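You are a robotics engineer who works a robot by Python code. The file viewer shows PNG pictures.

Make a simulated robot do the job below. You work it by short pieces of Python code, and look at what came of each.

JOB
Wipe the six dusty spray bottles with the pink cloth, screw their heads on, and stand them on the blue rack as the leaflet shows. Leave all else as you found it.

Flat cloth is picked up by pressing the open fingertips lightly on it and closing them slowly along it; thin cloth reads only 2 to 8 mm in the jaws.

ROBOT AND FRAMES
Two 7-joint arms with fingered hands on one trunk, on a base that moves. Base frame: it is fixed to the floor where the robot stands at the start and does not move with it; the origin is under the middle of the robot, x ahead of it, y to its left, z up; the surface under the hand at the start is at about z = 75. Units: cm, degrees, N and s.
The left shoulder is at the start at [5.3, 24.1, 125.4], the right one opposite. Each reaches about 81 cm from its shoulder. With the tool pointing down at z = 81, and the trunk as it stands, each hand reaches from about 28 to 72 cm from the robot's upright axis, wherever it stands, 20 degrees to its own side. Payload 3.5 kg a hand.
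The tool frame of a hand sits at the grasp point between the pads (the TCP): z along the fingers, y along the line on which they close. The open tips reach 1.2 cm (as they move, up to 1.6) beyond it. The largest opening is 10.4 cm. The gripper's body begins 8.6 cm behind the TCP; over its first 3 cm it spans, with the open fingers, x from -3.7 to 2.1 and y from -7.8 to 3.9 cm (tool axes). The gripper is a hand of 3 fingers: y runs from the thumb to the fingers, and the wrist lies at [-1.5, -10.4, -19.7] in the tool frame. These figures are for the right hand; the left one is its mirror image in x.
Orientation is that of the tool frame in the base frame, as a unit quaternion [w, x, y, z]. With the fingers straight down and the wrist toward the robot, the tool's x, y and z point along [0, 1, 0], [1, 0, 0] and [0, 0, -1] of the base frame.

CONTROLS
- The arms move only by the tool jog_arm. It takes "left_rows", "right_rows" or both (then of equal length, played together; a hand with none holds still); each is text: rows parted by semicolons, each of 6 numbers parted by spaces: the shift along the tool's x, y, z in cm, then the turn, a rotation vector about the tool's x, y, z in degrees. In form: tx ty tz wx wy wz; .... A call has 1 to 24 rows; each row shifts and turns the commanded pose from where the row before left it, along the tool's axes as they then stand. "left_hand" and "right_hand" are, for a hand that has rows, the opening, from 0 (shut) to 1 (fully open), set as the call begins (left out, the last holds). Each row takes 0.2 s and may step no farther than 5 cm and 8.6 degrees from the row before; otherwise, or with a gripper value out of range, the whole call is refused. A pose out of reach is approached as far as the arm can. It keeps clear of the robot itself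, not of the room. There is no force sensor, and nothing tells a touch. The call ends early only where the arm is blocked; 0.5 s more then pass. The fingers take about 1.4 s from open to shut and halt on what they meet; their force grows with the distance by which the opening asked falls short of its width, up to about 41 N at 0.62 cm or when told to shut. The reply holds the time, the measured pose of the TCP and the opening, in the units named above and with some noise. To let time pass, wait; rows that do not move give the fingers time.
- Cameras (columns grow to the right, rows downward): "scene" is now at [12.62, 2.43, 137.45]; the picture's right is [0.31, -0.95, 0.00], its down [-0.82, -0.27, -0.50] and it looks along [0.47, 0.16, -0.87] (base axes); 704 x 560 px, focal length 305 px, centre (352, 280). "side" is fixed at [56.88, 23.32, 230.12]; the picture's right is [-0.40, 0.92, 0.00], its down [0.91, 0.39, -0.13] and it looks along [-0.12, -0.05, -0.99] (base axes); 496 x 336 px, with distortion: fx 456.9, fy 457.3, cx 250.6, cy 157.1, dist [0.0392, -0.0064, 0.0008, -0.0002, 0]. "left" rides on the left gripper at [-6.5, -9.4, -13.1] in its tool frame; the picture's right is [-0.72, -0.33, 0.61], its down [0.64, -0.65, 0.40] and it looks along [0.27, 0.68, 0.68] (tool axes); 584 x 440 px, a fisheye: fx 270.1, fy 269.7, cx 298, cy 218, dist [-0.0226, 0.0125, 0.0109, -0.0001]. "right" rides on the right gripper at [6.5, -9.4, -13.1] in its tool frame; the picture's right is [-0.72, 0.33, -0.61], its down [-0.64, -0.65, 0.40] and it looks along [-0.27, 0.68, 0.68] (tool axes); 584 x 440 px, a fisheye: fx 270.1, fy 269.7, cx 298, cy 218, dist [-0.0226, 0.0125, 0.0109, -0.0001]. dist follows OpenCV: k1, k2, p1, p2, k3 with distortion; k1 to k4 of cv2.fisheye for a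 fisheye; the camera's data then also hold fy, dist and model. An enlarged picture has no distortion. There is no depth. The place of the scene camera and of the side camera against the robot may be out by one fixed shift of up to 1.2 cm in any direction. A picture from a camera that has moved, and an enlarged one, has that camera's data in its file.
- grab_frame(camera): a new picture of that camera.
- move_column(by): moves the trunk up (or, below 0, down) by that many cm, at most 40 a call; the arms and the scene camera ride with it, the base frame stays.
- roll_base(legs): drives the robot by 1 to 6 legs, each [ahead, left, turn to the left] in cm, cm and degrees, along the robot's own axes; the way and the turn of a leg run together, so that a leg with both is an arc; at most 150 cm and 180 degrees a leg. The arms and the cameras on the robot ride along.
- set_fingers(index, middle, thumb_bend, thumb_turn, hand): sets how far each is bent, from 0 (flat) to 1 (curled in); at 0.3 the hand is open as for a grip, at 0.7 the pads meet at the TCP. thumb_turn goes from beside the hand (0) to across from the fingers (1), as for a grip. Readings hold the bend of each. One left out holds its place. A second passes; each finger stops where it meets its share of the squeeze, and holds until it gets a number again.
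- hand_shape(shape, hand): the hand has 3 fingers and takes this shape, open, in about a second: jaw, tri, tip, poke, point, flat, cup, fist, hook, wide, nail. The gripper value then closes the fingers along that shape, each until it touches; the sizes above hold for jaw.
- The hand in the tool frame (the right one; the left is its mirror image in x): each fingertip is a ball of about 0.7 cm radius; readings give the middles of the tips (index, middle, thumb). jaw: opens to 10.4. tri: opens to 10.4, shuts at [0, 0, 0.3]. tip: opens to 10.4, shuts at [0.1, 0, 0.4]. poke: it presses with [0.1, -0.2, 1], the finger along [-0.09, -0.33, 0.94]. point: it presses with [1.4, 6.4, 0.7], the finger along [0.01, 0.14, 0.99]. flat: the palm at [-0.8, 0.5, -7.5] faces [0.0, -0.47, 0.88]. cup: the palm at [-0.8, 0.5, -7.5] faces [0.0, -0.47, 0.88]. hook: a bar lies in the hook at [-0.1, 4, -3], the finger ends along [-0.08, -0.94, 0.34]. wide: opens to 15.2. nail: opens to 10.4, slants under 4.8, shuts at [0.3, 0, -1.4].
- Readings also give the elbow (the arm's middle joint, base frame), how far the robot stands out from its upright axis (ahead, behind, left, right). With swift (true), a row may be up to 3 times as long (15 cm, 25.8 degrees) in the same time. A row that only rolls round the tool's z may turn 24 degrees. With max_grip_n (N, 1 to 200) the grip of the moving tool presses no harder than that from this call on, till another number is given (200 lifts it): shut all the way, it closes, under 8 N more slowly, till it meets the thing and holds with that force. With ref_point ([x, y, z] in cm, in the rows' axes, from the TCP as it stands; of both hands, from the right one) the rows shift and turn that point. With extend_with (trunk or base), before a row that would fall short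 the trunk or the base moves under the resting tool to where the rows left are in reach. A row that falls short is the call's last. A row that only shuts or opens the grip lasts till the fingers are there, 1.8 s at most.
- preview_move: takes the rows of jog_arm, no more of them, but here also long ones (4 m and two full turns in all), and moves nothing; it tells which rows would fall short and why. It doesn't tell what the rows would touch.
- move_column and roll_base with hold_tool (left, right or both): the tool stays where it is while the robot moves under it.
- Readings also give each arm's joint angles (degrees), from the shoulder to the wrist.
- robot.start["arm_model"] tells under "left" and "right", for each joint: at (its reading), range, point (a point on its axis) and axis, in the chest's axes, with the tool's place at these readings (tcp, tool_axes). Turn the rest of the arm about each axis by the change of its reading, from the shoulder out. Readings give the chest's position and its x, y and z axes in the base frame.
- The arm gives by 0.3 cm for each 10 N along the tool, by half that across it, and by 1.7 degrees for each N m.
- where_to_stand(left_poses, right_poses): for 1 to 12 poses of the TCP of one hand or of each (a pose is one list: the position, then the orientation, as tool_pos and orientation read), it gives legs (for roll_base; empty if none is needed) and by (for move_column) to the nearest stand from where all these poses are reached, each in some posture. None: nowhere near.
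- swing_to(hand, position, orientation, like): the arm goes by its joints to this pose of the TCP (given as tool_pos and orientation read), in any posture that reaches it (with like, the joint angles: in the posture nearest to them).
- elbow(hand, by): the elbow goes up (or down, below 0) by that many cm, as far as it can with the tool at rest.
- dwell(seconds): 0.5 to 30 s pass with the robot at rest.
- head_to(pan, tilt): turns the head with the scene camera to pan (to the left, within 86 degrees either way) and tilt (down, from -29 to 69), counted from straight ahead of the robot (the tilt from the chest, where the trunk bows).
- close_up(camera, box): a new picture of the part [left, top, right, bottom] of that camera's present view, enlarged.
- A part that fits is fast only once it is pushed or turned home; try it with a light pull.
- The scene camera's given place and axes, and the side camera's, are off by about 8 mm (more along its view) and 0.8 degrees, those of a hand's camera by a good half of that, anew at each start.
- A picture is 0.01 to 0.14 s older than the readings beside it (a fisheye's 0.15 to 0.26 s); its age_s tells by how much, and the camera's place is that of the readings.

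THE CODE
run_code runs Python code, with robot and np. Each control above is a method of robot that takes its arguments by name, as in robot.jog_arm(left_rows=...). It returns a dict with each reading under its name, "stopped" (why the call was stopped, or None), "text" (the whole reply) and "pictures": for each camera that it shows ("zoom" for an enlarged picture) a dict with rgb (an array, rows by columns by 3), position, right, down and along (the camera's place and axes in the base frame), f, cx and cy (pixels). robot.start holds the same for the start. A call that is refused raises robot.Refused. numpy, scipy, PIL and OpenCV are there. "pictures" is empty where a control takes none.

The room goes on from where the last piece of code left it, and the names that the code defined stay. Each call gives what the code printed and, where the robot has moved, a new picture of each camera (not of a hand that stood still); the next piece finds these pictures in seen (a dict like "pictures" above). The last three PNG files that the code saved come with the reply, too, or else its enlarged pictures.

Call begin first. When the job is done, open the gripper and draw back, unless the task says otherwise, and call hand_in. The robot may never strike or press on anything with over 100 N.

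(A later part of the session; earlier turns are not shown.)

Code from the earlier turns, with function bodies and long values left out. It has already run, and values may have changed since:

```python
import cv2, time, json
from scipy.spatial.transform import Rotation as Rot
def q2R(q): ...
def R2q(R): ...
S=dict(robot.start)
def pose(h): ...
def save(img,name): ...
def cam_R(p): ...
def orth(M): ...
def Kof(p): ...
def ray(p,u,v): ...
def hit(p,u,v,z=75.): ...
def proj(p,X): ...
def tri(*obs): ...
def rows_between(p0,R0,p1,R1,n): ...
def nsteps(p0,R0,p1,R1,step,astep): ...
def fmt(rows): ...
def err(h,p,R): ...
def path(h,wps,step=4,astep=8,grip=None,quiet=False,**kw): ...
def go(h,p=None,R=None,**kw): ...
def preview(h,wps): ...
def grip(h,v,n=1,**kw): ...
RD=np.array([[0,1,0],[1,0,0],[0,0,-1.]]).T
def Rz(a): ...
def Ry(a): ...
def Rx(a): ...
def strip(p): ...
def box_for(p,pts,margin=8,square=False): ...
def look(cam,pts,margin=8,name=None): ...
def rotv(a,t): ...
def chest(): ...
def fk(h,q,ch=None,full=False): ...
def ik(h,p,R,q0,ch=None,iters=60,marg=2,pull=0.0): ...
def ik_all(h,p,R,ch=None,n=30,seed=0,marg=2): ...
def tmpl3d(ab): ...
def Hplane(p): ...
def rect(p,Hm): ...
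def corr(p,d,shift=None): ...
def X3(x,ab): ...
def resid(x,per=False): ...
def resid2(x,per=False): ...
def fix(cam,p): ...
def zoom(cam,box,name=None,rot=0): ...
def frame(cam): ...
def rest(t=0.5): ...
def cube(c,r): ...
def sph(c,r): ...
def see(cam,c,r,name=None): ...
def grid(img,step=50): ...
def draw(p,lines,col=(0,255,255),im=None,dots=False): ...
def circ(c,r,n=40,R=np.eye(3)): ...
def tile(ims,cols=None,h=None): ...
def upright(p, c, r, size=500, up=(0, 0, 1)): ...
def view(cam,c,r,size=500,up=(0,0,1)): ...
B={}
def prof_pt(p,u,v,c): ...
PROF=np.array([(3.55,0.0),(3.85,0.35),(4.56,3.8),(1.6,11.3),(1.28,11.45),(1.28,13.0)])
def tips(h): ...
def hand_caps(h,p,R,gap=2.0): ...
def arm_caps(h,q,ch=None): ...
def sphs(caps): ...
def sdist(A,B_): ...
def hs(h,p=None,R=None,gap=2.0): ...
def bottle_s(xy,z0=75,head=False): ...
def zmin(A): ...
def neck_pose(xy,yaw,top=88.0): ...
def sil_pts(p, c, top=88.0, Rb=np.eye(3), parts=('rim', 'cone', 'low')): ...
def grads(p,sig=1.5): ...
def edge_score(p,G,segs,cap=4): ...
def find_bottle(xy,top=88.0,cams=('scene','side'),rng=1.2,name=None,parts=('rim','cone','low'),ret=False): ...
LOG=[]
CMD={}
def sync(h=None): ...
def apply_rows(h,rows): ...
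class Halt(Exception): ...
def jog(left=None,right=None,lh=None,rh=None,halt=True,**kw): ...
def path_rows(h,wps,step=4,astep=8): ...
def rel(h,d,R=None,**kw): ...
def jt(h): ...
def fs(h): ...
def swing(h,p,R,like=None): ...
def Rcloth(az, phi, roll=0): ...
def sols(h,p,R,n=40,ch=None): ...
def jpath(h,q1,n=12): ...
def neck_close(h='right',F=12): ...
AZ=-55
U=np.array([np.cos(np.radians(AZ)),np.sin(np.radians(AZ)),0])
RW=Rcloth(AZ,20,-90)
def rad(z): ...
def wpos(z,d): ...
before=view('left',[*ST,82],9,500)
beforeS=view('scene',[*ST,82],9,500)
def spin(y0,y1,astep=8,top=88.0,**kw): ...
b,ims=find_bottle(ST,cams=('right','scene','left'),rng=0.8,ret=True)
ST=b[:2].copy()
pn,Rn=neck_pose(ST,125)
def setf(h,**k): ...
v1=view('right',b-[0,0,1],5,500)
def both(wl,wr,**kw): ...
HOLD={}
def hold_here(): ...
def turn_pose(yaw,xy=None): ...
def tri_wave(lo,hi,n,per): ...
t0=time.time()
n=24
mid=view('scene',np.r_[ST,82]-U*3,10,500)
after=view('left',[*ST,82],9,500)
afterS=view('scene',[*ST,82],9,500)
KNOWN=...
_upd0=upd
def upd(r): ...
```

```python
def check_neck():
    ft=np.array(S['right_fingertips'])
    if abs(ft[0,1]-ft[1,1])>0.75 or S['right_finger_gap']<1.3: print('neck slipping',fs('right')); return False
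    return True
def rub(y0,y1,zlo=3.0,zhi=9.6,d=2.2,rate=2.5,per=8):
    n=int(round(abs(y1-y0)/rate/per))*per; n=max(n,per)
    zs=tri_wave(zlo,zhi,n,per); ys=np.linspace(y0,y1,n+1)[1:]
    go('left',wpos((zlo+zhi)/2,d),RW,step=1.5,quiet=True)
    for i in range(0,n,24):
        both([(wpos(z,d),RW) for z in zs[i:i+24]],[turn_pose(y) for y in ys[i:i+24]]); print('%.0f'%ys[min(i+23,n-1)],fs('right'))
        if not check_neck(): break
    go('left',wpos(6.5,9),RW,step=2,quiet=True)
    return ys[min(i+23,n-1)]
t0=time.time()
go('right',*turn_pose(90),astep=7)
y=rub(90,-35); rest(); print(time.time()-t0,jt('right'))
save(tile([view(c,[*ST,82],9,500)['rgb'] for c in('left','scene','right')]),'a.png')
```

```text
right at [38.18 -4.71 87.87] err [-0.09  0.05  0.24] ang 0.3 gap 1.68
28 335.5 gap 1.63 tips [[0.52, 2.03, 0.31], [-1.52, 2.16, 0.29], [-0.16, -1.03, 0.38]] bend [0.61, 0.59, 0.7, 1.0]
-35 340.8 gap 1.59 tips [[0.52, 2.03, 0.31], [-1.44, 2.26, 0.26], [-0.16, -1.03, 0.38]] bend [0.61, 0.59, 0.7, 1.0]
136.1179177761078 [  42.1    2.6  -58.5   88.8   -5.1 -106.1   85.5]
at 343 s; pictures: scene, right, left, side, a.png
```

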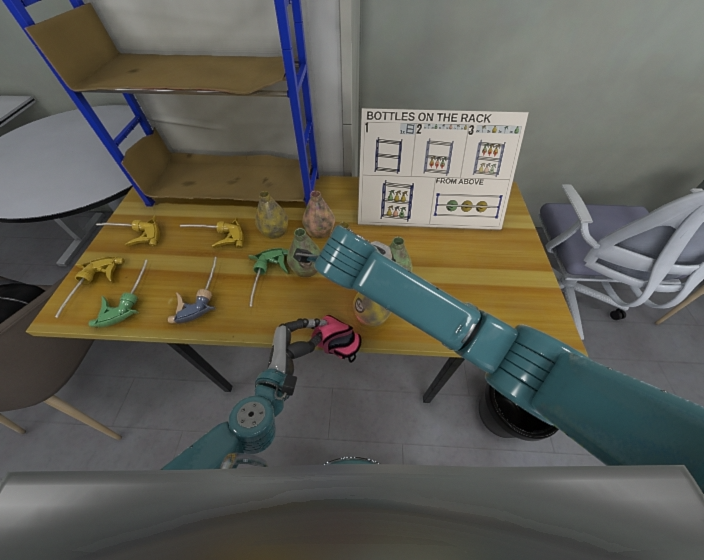

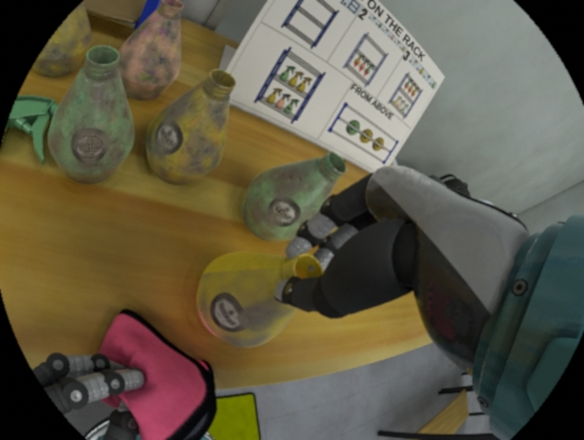

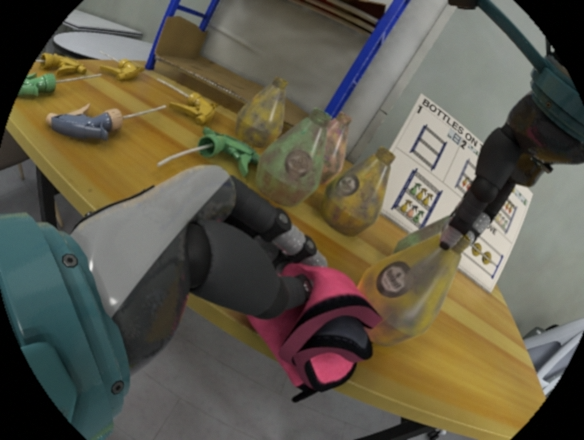

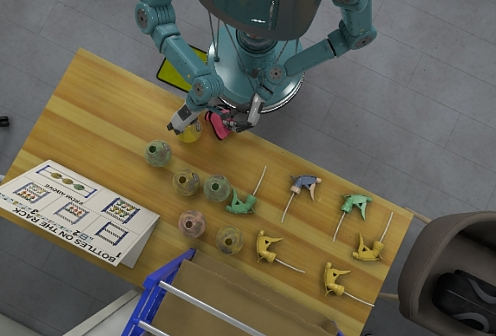

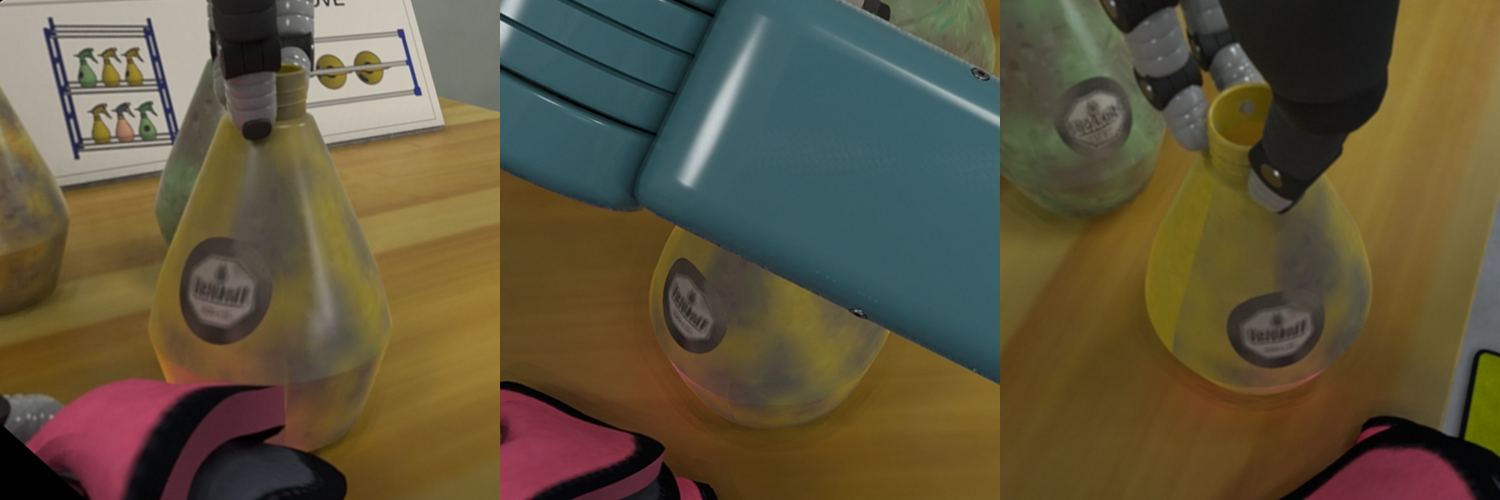

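```python
def unwrap(p,c,top=88.0,W=720,H=240,amin=0.25):
    th=np.radians(np.arange(W)*360/W); z=np.linspace(13,0,H); k=(top-75)/13
    TH,Z=np.meshgrid(th,z); r=np.interp(Z,PROF[:,1],PROF[:,0]); sl=(np.interp(Z+0.1,PROF[:,1],PROF[:,0])-np.interp(Z-0.1,PROF[:,1],PROF[:,0]))/0.2
    X=np.stack([c[0]+r*np.cos(TH),c[1]+r*np.sin(TH),75+Z*k],-1); N=np.stack([np.cos(TH),np.sin(TH),-sl],-1); N/=np.linalg.norm(N,axis=-1,keepdims=True)
    V=p['position']-X; V/=np.linalg.norm(V,axis=-1,keepdims=True); cs=(N*V).sum(-1)
    uv=proj(p,X.reshape(-1,3)).astype(np.float32).reshape(H,W,2)
    im=cv2.remap(p['rgb'],uv[...,0],uv[...,1],cv2.INTER_LINEAR); im[cs<amin]=0; return im,cs
def ticks(im):
    im=im.copy()
    for a in range(0,360,45): cv2.putText(im,str(a),(a*2+2,12),0,0.4,(255,255,255),1); cv2.line(im,(a*2,0),(a*2,6),(255,255,255),1)
    return im
def release():
    setf('right',index=0.59,middle=0.59,thumb_bend=0.6,thumb_turn=1.0); grip('right',0.42); rest(0.5)
t0=time.time(); release(); print(time.time()-t0)
b,ims=find_bottle(ST,cams=('right','left'),rng=1.6,ret=True); print(b,ST); ST=b[:2].copy()
go('right',*neck_pose(ST,-35),step=0.6,quiet=True)
u1=unwrap(see('right',[*ST,82],8),ST)[0]
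t0=time.time(); path('right',[neck_pose(ST,y) for y in range(-20,131,15)],astep=8); rest(); print(time.time()-t0)
us=[u1]+[unwrap(see(c,[*ST,82],8),ST)[0] for c in('right','left','scene','side')]
save(np.vstack([ticks(u) for u in us]),'a.png'); save(tile(ims,h=400),'b.png')
```

```text
13.238227367401123
[38.35 -4.25 88.  ] [38.4  -4.45]
right at [38.39 -4.3  87.71] err [0.12 0.01 0.08] ang 0.8 gap 4.24
25.568814992904663
at 352 s; pictures: scene, right, side, a.png, b.png
```

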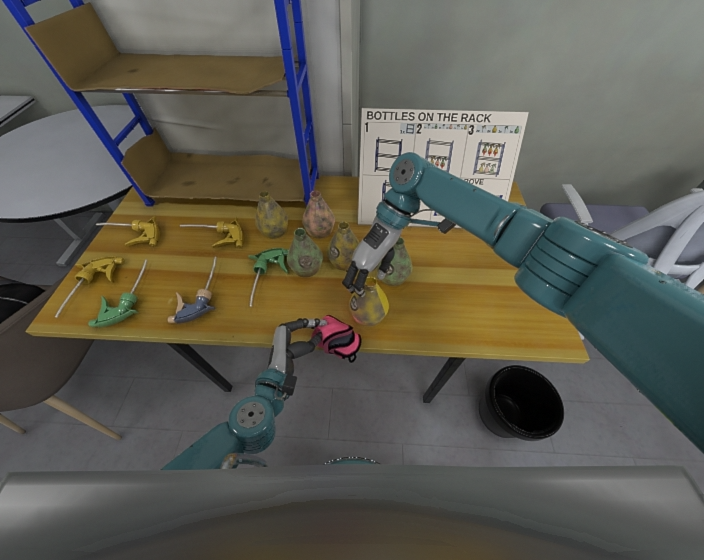

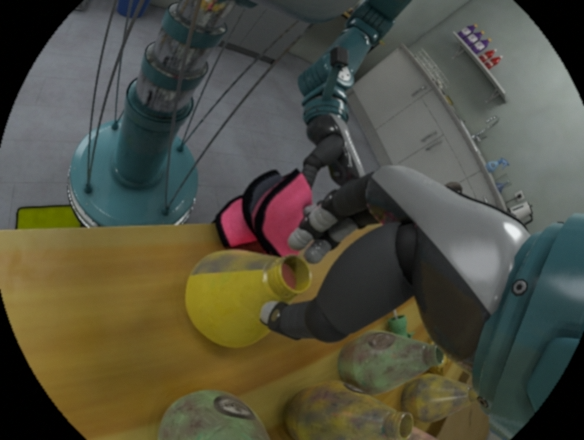

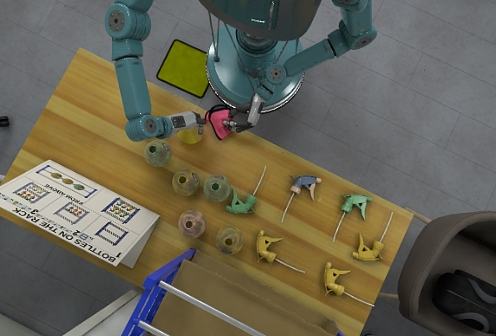

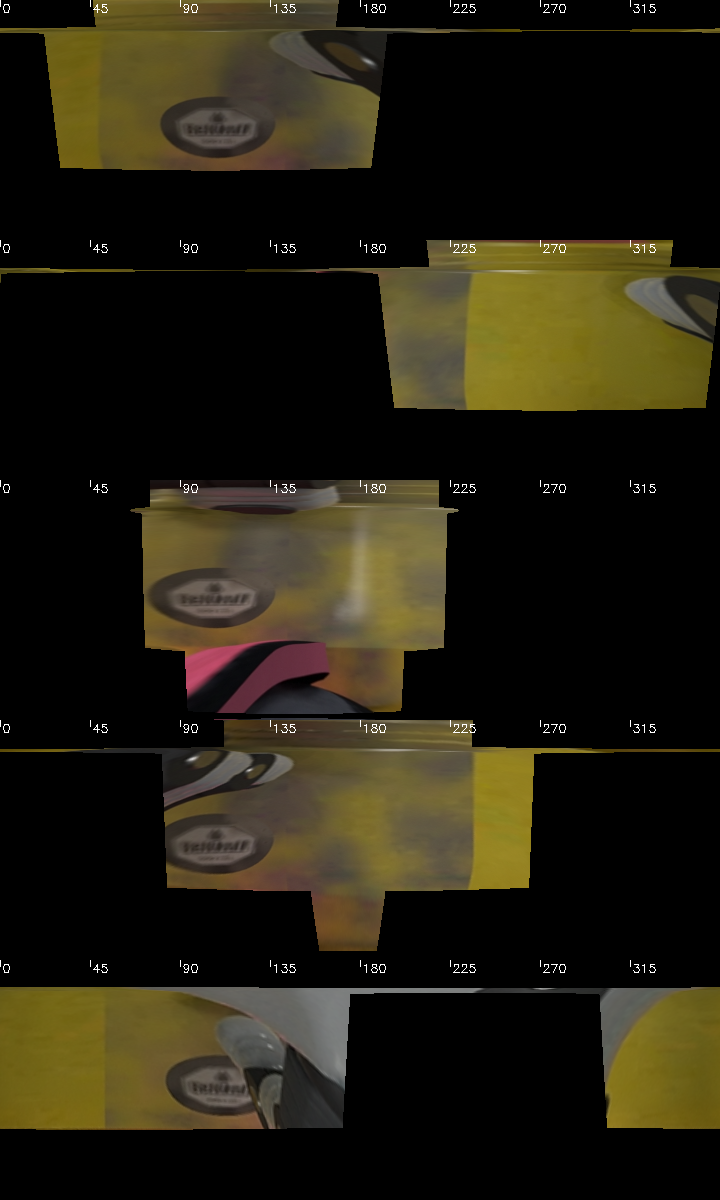

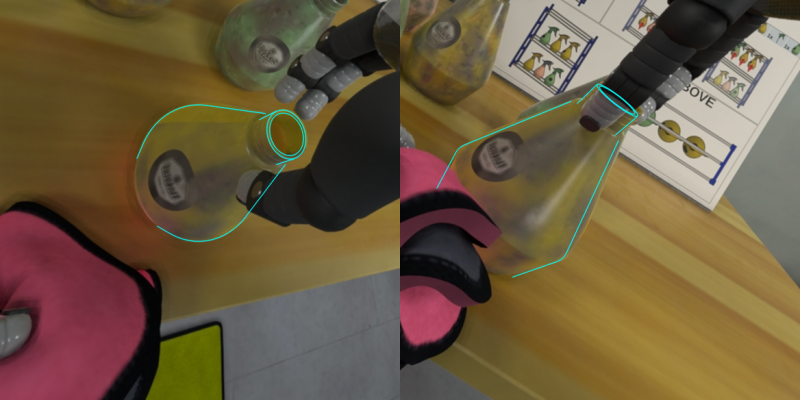

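```python
NECK=np.array([-0.13,0.15,0.38])
def notch(yaw,top=88.0):
    go('right',*neck_pose(ST,yaw,top),step=0.8,quiet=True)
    grip('right',0.28,max_grip_n=16)
    setf('right',index=0.63,middle=0.63)
    setf('right',thumb_bend=0.70,thumb_turn=1.0); print('notch',fs('right'))
    hold_here()
    if not check_neck(): raise Halt('grip')
def dustmap(name='a.png',cams=('right','left','scene'),top=88.0):
    ps=[see(c,[*ST,82],8.5) for c in cams]
    return tile([upright(p,[*ST,82],8,400)['rgb'] for p in ps])
t0=time.time()
notch(112); ims=[]
rub(112,145,rate=2); rest(); ims.append(dustmap())
rub(145,112,rate=2); rest(); ims.append(dustmap())
rub(112,75,rate=2); rest(); ims.append(dustmap())
save(np.vstack(ims),'a.png'); print(time.time()-t0)
```

```text
notch 356.2 gap 2.02 tips [[0.69, 1.81, 0.52], [-1.19, 1.83, 0.53], [-0.28, -1.65, 0.46]] bend [0.61, 0.61, 0.68, 1.0]
145 361.4 gap 1.98 tips [[0.57, 1.81, 0.49], [-1.13, 1.69, 0.43], [-0.05, -1.58, 0.62]] bend [0.61, 0.62, 0.7, 1.0]
112 369.1 gap 1.98 tips [[0.57, 1.81, 0.49], [-1.13, 1.69, 0.43], [-0.33, -1.61, 0.44]] bend [0.62, 0.62, 0.7, 1.0]
75 376.5 gap 1.97 tips [[0.58, 1.65, 0.44], [-1.13, 1.69, 0.43], [-0.32, -1.6, 0.53]] bend [0.62, 0.62, 0.7, 1.0]
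231.86730766296387
at 379 s; pictures: scene, right, side, a.png
```

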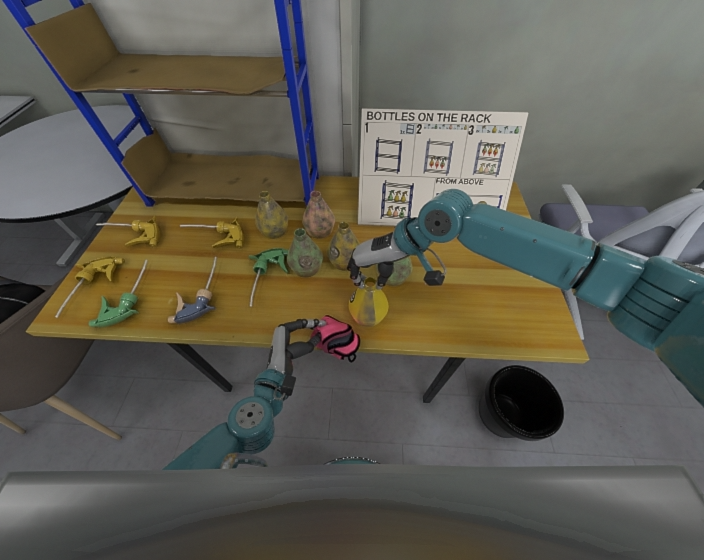

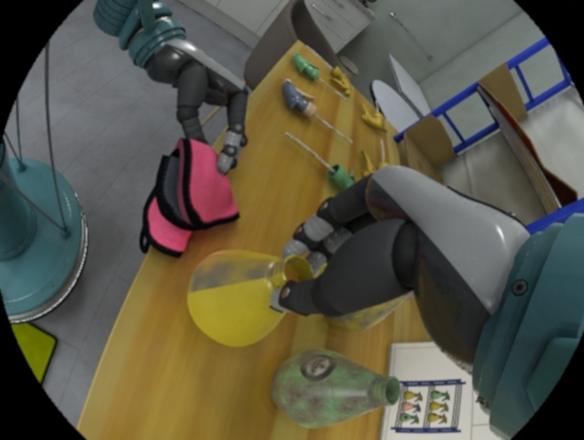

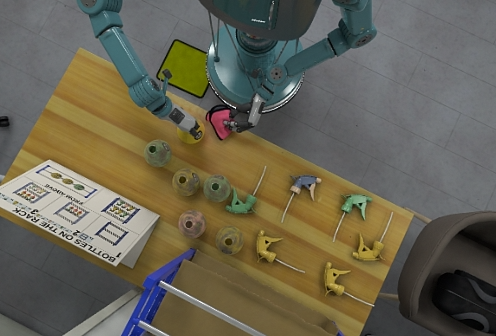

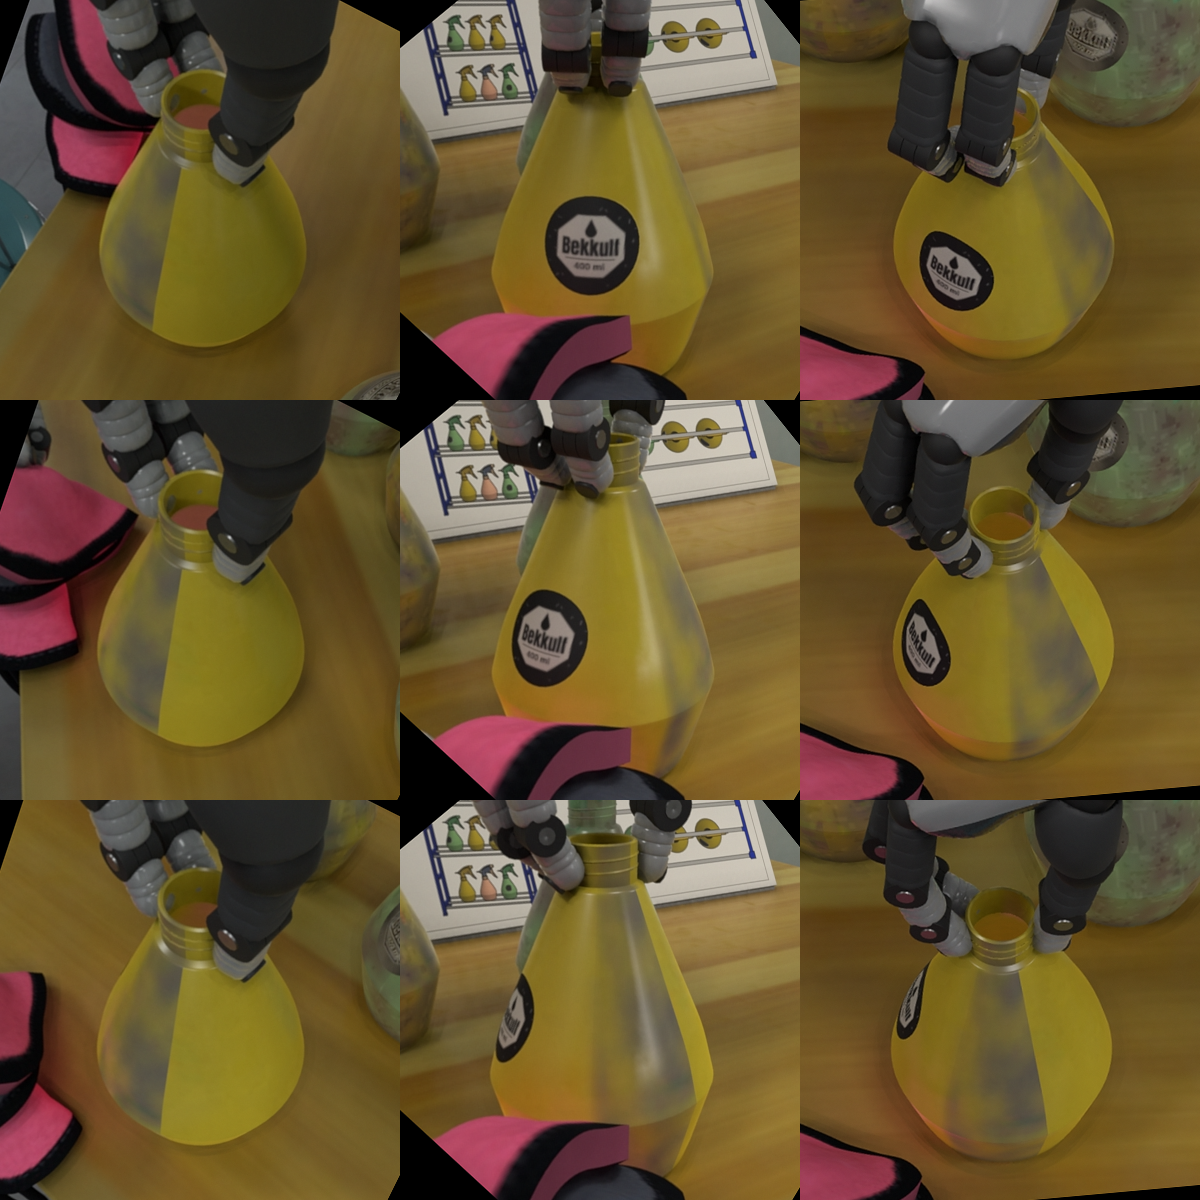

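```python
t0=time.time(); ims=[]
b=find_bottle(ST,cams=('side','scene','left'),rng=1.4,parts=('low',)); print('belly',b[:2]-ST,(b[:2]-ST)@U[:2])
go('right',*turn_pose(45),astep=7,quiet=True)
rub(45,35,rate=1.25); rest(); ims.append(dustmap())
b=find_bottle(ST,cams=('side','scene','left'),rng=1.4,parts=('low',)); print('belly',b[:2]-ST,(b[:2]-ST)@U[:2])
rub(35,45,rate=1.25,d=1.5); rest(); ims.append(dustmap())
b=find_bottle(ST,cams=('side','scene','left'),rng=1.4,parts=('low',)); print('belly',b[:2]-ST,(b[:2]-ST)@U[:2])
save(np.vstack(ims),'a.png'); print(time.time()-t0)
```

```text
belly [-0.1  0. ] -0.05735764363510543
35 384.1 gap 1.96 tips [[0.58, 1.65, 0.44], [-1.13, 1.69, 0.43], [-0.28, -1.65, 0.49]] bend [0.62, 0.62, 0.7, 1.0]
belly [0. 0.] 0.0
45 389.6 gap 2.04 tips [[0.75, 1.86, 0.38], [-1.13, 2.04, 0.34], [-0.77, -1.44, 0.34]] bend [0.62, 0.6, 0.69, 1.0]
belly [ 0.95 -0.85] 1.2411768521791382
121.96052074432373
at 392 s; pictures: scene, right, side, a.png
```

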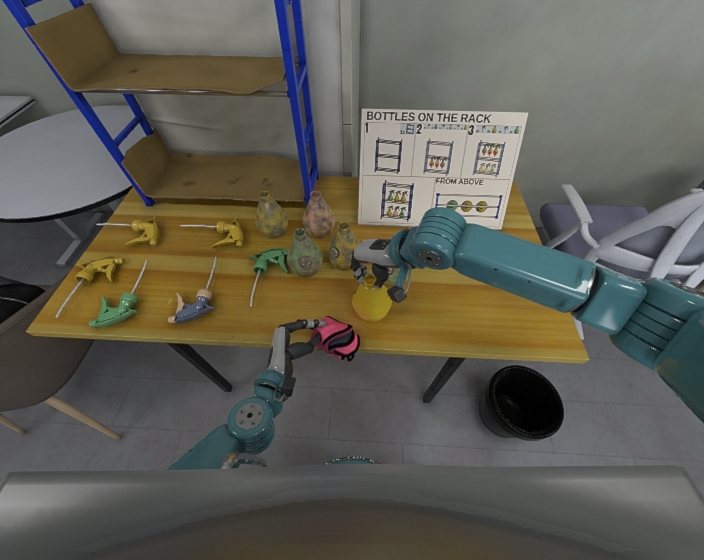

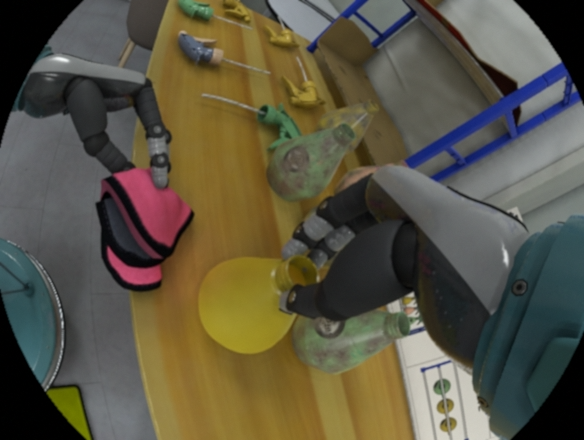

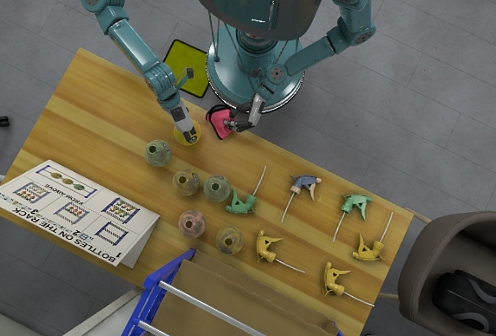

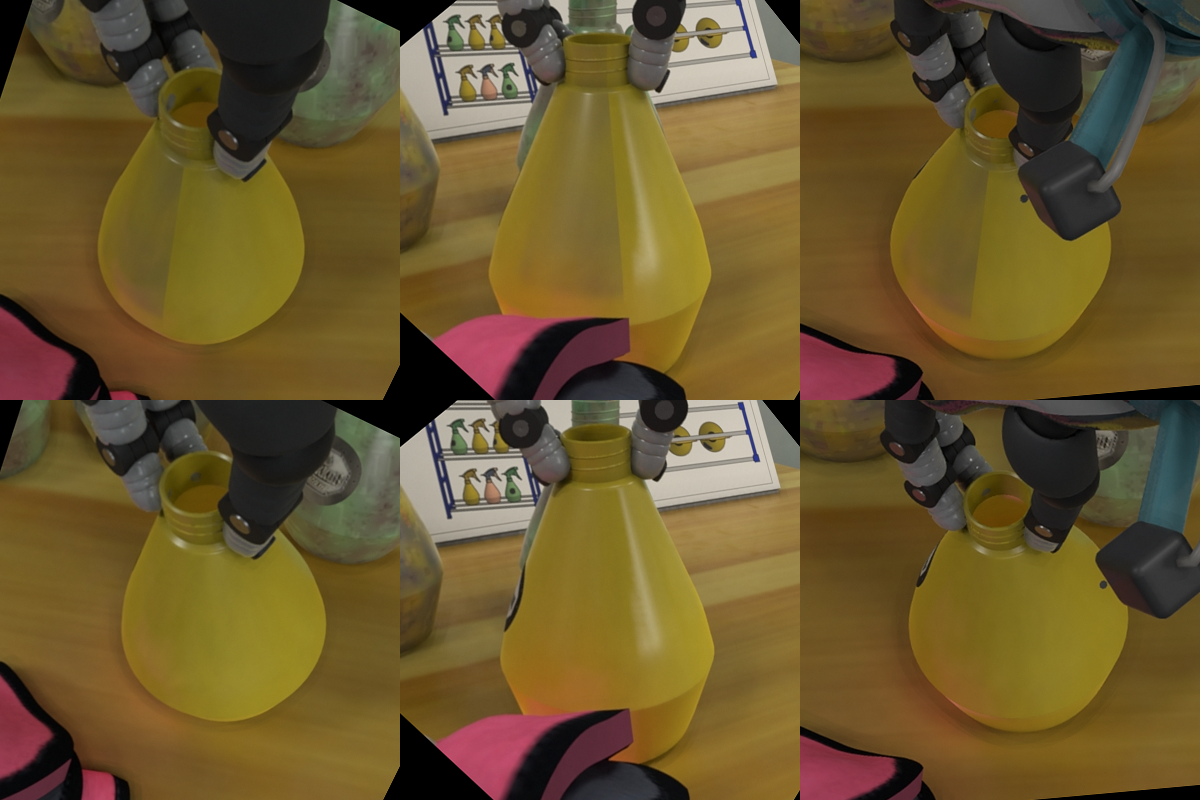

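```python
def relevel(top=88.0,cams=('right','left'),rng=1.6):
    global ST
    release()
    b=find_bottle(ST,top,cams=cams,rng=rng); print('bottle at',b,'moved',b[:2]-ST); ST=b[:2].copy()
def yaw_of(h='right'):
    R=CMD[h][1]; return (np.degrees(np.arctan2(R[1,1],R[0,1]))+120)%360-120
def turn_empty(y1,top=88.0):
    y0=yaw_of(); n=max(1,int(np.ceil(abs(y1-y0)/16)))
    path('right',[neck_pose(ST,y0+(y1-y0)*i/n,top) for i in range(0,n+1)],step=1,astep=8.2,quiet=True)
def turn_held(y1,dz=0):
    y0=yaw_of(); n=max(1,int(np.ceil(abs(y1-y0)/16)))
    path('right',[(turn_pose(y0+(y1-y0)*i/n)[0]+[0,0,dz],turn_pose(y0+(y1-y0)*i/n)[1]) for i in range(0,n+1)],step=2,astep=8.2,quiet=True)
def inspect(yaws,dz=9):
    ims=[];ims2=[]
    for y in yaws:
        turn_held(y,dz); rest(); c=[*ST,81.5+dz]
        ims.append(view('left',c,8,370)['rgb']); ims2.append(view('scene',c,8,370)['rgb'])
    ims.append(view('right',c,8,370)['rgb']); ims2.append(view('side',c,8,370,up=(1,0,0))['rgb'])
    return np.vstack([tile(ims),tile(ims2)])
t0=time.time()
relevel(); turn_empty(135); notch(135)
go('left',wpos(4,11),RW,step=2,quiet=True)
save(inspect([135,55,-25],dz=12),'a.png'); print(fs('right'),time.time()-t0)
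```

```text
bottle at [39.1 -5.9 88. ] moved [ 0.75 -1.65]
notch 400.9 gap 1.96 tips [[0.76, 1.9, 0.43], [-0.97, 2.09, 0.5], [-0.12, -1.46, 0.34]] bend [0.61, 0.59, 0.68, 1.0]
412.3 gap 1.97 tips [[0.72, 1.91, 0.49], [-0.99, 2.06, 0.42], [-0.12, -1.46, 0.34]] bend [0.6, 0.6, 0.68, 1.0] 160.64607501029968
at 412 s; pictures: scene, right, left, side, a.png
```

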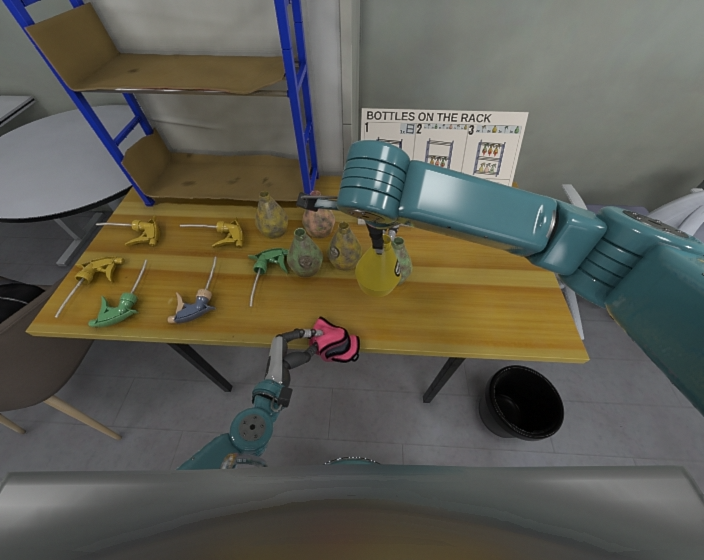

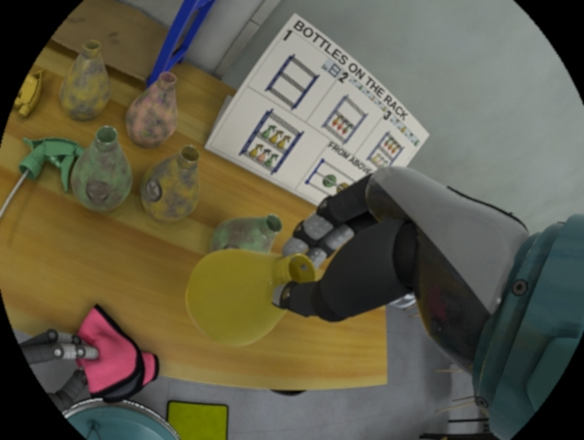

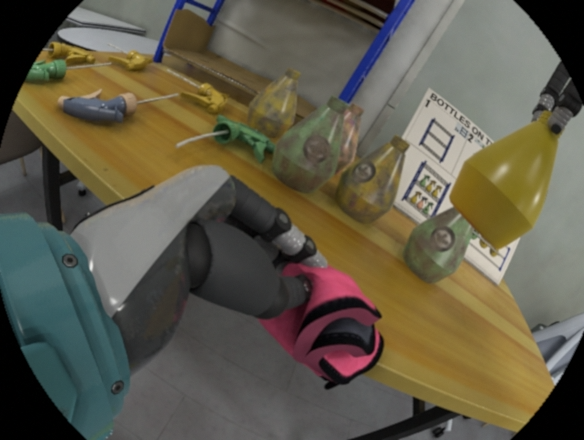

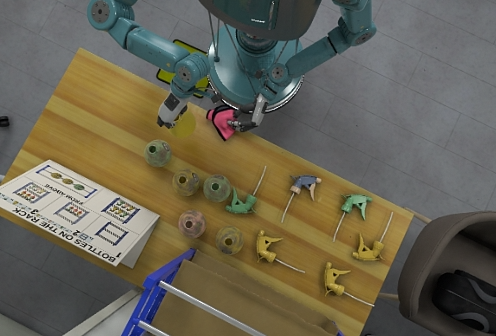

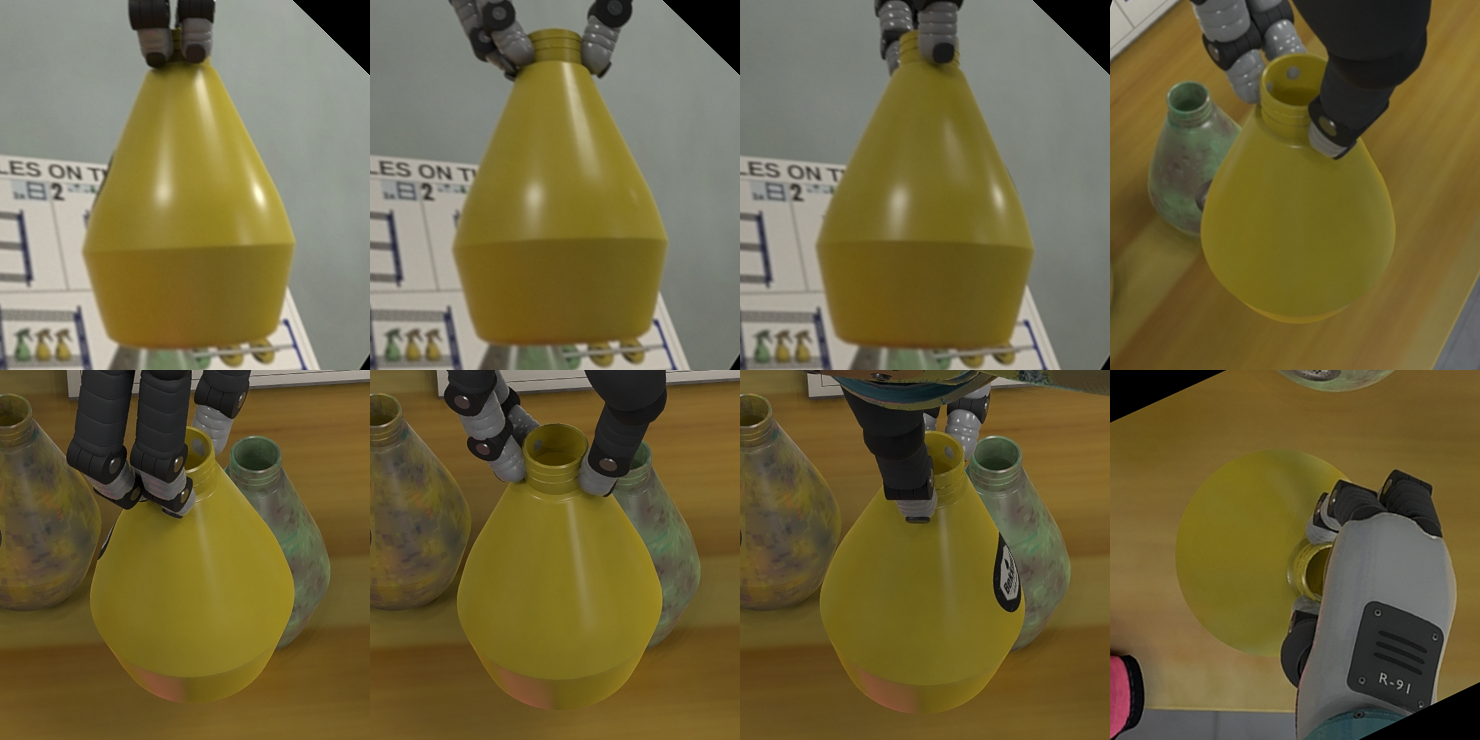

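```python
turn_held(40,14)
p_,R_=turn_pose(40); ax=np.cross([0,0,1],U)
Rt=Rot.from_rotvec(np.radians(35)*ax).as_matrix(); print(Rt@[0,0,-1])
go('right',p_+[0,0,17],Rt@R_,step=2,astep=5); rest()
pc=pose('right')[0]+pose('right')[1][:,2]*10
save(view('left',pc,8,500)['rgb'],'a.png')
go('right',p_+[0,0,14],R_,step=2,astep=5)
PARK={'Y1':(52,-44),'G1':(53,-32),'Y2':(54,-20),'G2':(38,-43),'P':(38.5,-31),'Y3':(39,-19)}
for y in(0,20): print(preview('right',[(turn_pose(y,(39,-35))[0]+[0,0,3],turn_pose(y)[1]),turn_pose(y,PARK['Y1'])]))
```

```text
[-0.33  0.47 -0.82]
right at [ 38.95  -5.88 104.68] err [0.19 0.17 0.05] ang 0.6 gap 1.97
right at [ 39.04  -5.93 101.75] err [0.28 0.12 0.12] ang 0.4 gap 1.97
every row is in reach
right fingertips at the last pose, as now bent (base frame): [[53.4, -43.2, 87.0], [53.5, -44.9, 87.1], [50.1, -44.1, 87.1]]
every row is in reach
right fingertips at the last pose, as now bent (base frame): [[53.0, -42.7, 87.0], [53.7, -44.3, 87.1], [50.2, -44.7, 87.1]]
at 419 s; pictures: scene, right, side, a.png
```

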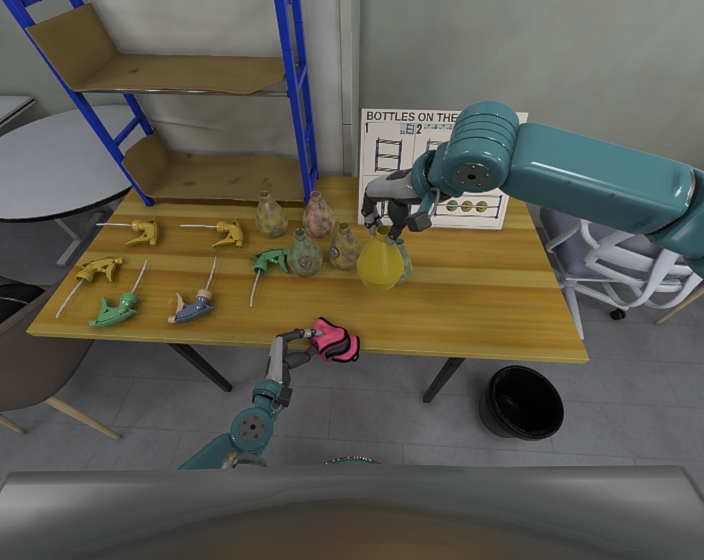

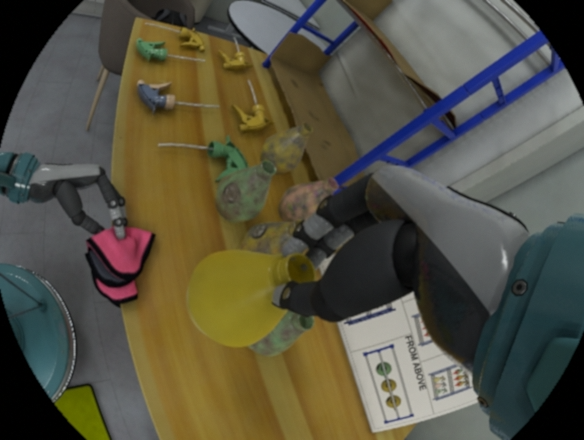

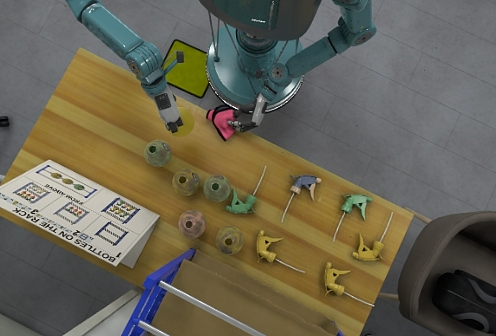

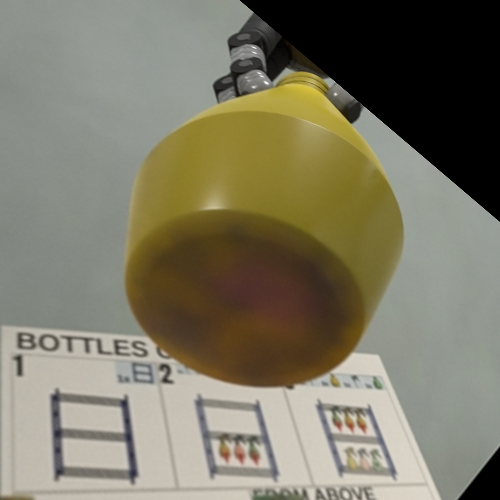

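```python
def tilt_pose(pos,tilt,yaw=35):
    return np.array(pos,float),Rot.from_rotvec(np.radians(tilt)*ax).as_matrix()@Rz(yaw)@RD
w=[tilt_pose([44,-14,100],40),tilt_pose([45,-16,97],75),tilt_pose([45,-16,97],75,-5)]
print(preview('right',w))
path('right',w[:2],step=2.5,astep=6); rest(); ims=[]
def under(): 
    pc=pose('right')[0]+pose('right')[1][:,2]*12.3
    return view('left',pc,5.5,500)['rgb']
ims.append(under()); print(jt('right'))
path('right',w[2:],astep=7); rest(); ims.append(under()); print(fs('right'))
im=tile(ims); save(np.vstack([im,np.clip(im*2.0,0,255).astype(np.uint8)]),'a.png')
```

```text
right hand would fall short: row 2, 3 (row 2: the arm is stretched; short by 0.5 cm and 5.0 degrees; another posture of the arm reaches the last pose; with extend_with the robot looks for a place from which the rows are in reach)
right fingertips at the last pose, as now bent (base frame): [[46.2, -14.7, 96.1], [45.6, -15.6, 94.8], [43.5, -16.3, 97.5]]
NOTE: ['right hand out of reach, approached as far as the arm can: row 13 (row 13: the arm is stretched; short by 0.6 cm and 6.0 degrees)']
right at [ 44.93 -15.46  97.45] err [-0.07  0.54  0.45] ang 6.0 gap 1.97
[ 67.6  18.  -50.9  13.9 128.  -88.2 -31.8]
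right at [ 44.99 -15.57  97.4 ] err [-0.01  0.43  0.4 ] ang 5.7 gap 1.97
424.9 gap 1.97 tips [[0.72, 1.91, 0.49], [-0.99, 2.06, 0.42], [-0.12, -1.46, 0.34]] bend [0.6, 0.6, 0.68, 1.0]
at 425 s; pictures: scene, right, side, a.png
```

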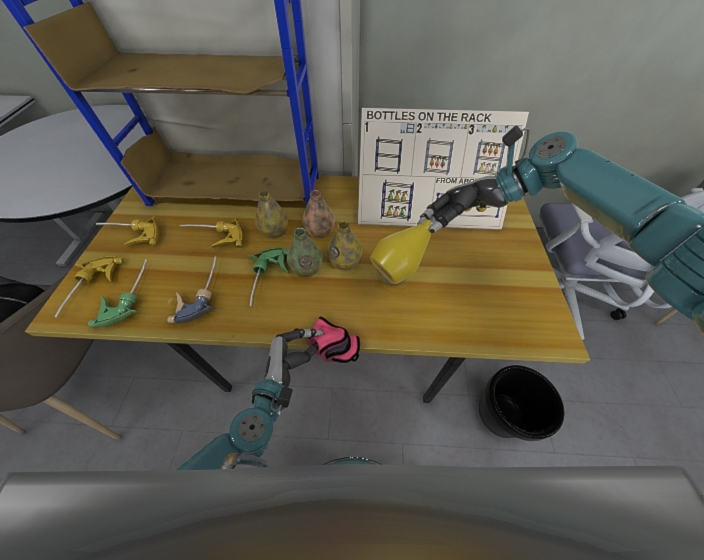

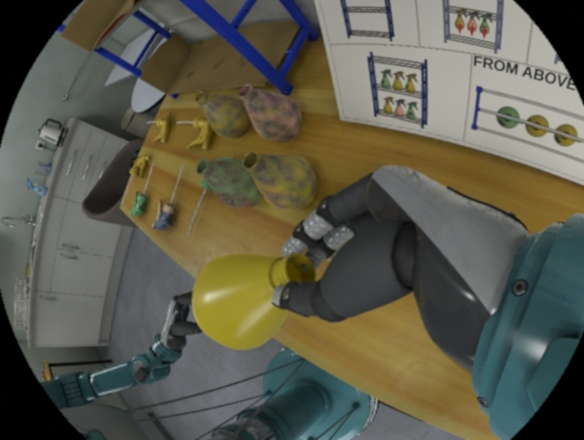

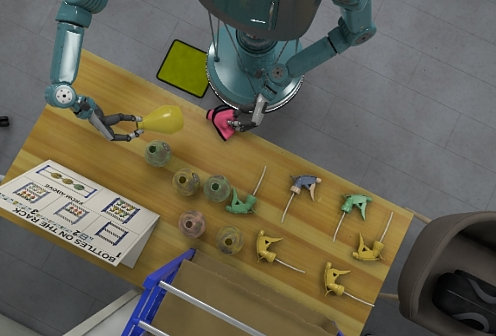

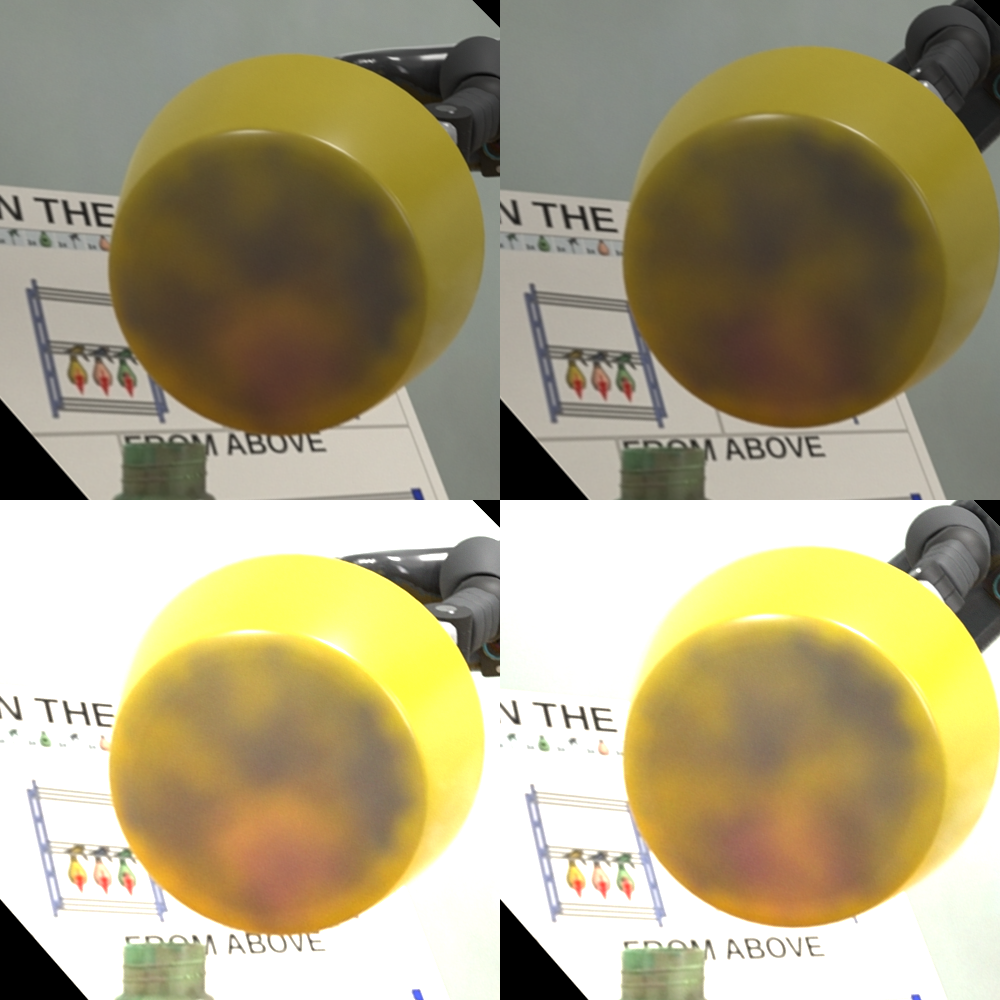

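```python
_jog=jog
def jog(left=None,right=None,lh=None,rh=None,halt=True,**kw):
    n=len(left) if left is not None else len(right)
    for i in range(0,n,24):
        r=_jog(None if left is None else left[i:i+24],None if right is None else right[i:i+24],lh,rh,halt,**kw)
        if r['stopped']: return r
        sh=[e for e in r['extra'] if 'out of reach' in e]
        if sh:
            for h,rows in(('left',left),('right',right)):
                if rows is not None: sync(h)
            if halt: raise Halt(sh[0])
            r['stopped']=sh[0]; return r
    return r
rest(); sync('right')
TI=75; PB=np.array([37.,-10,94]); RB=Rcloth(AZ,TI-90,-90); ZB=RB[:,2]
def bot_right(yaw):
    R=tilt_pose(PB,TI,yaw)[1]; return PB-R@(HOLD['off']*[1,1,0]),R
def bot_left(d,dy=0,dx=0): return PB-ZB*(12.63+d)+RB[:,1]*dy+RB[:,0]*dx,RB
print(preview('right',[bot_right(5),bot_right(35),bot_right(55)]))
print(preview('left',[(bot_left(11)[0],RB),bot_left(2),bot_left(2,2),bot_left(2,-2)]))
go('left',*bot_left(11),step=2.5,astep=5); print(jt('left'))
go('right',*bot_right(30),step=2,astep=6); rest()
ims=[view('scene',bot_left(0)[0],10,450)['rgb']]
for d in(4,2.4):
    go('left',*bot_left(d),step=1.2); rest(); ims.append(view('scene',bot_left(0)[0],10,450)['rgb'])
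print(fs('right')); save(tile(ims),'a.png')
```

```text
every row is in reach
right fingertips at the last pose, as now bent (base frame): [[37.6, -8.8, 95.0], [38.5, -8.8, 93.5], [35.7, -10.9, 93.2]]
every row is in reach
left fingertips at the last pose, as now bent (base frame): [[27.8, 0.5, 91.1], [28.5, 0.3, 89.2], [27.0, -0.3, 89.9]]
left at [23.81  8.7  87.87] err [-0.1   0.   -0.01] ang 0.3 gap 0.0
[ -4.7  29.2 -56.9  88.8  56.2  57.6  58.6]
right at [ 36.96 -10.14  94.03] err [ 0.26  0.03 -0.1 ] ang 0.4 gap 1.95
left at [27.81  3.14 89.68] err [ 0.02 -0.02 -0.02] ang 0.3 gap 0.0
left at [28.56  2.02 90.17] err [-0.11  0.13  0.06] ang 0.2 gap 0.0
434.1 gap 1.92 tips [[0.48, 1.91, 0.48], [-1.02, 1.61, 0.3], [0.31, -1.51, 0.53]] bend [0.6, 0.63, 0.69, 1.0]
at 434 s; pictures: scene, right, left, side, a.png
```

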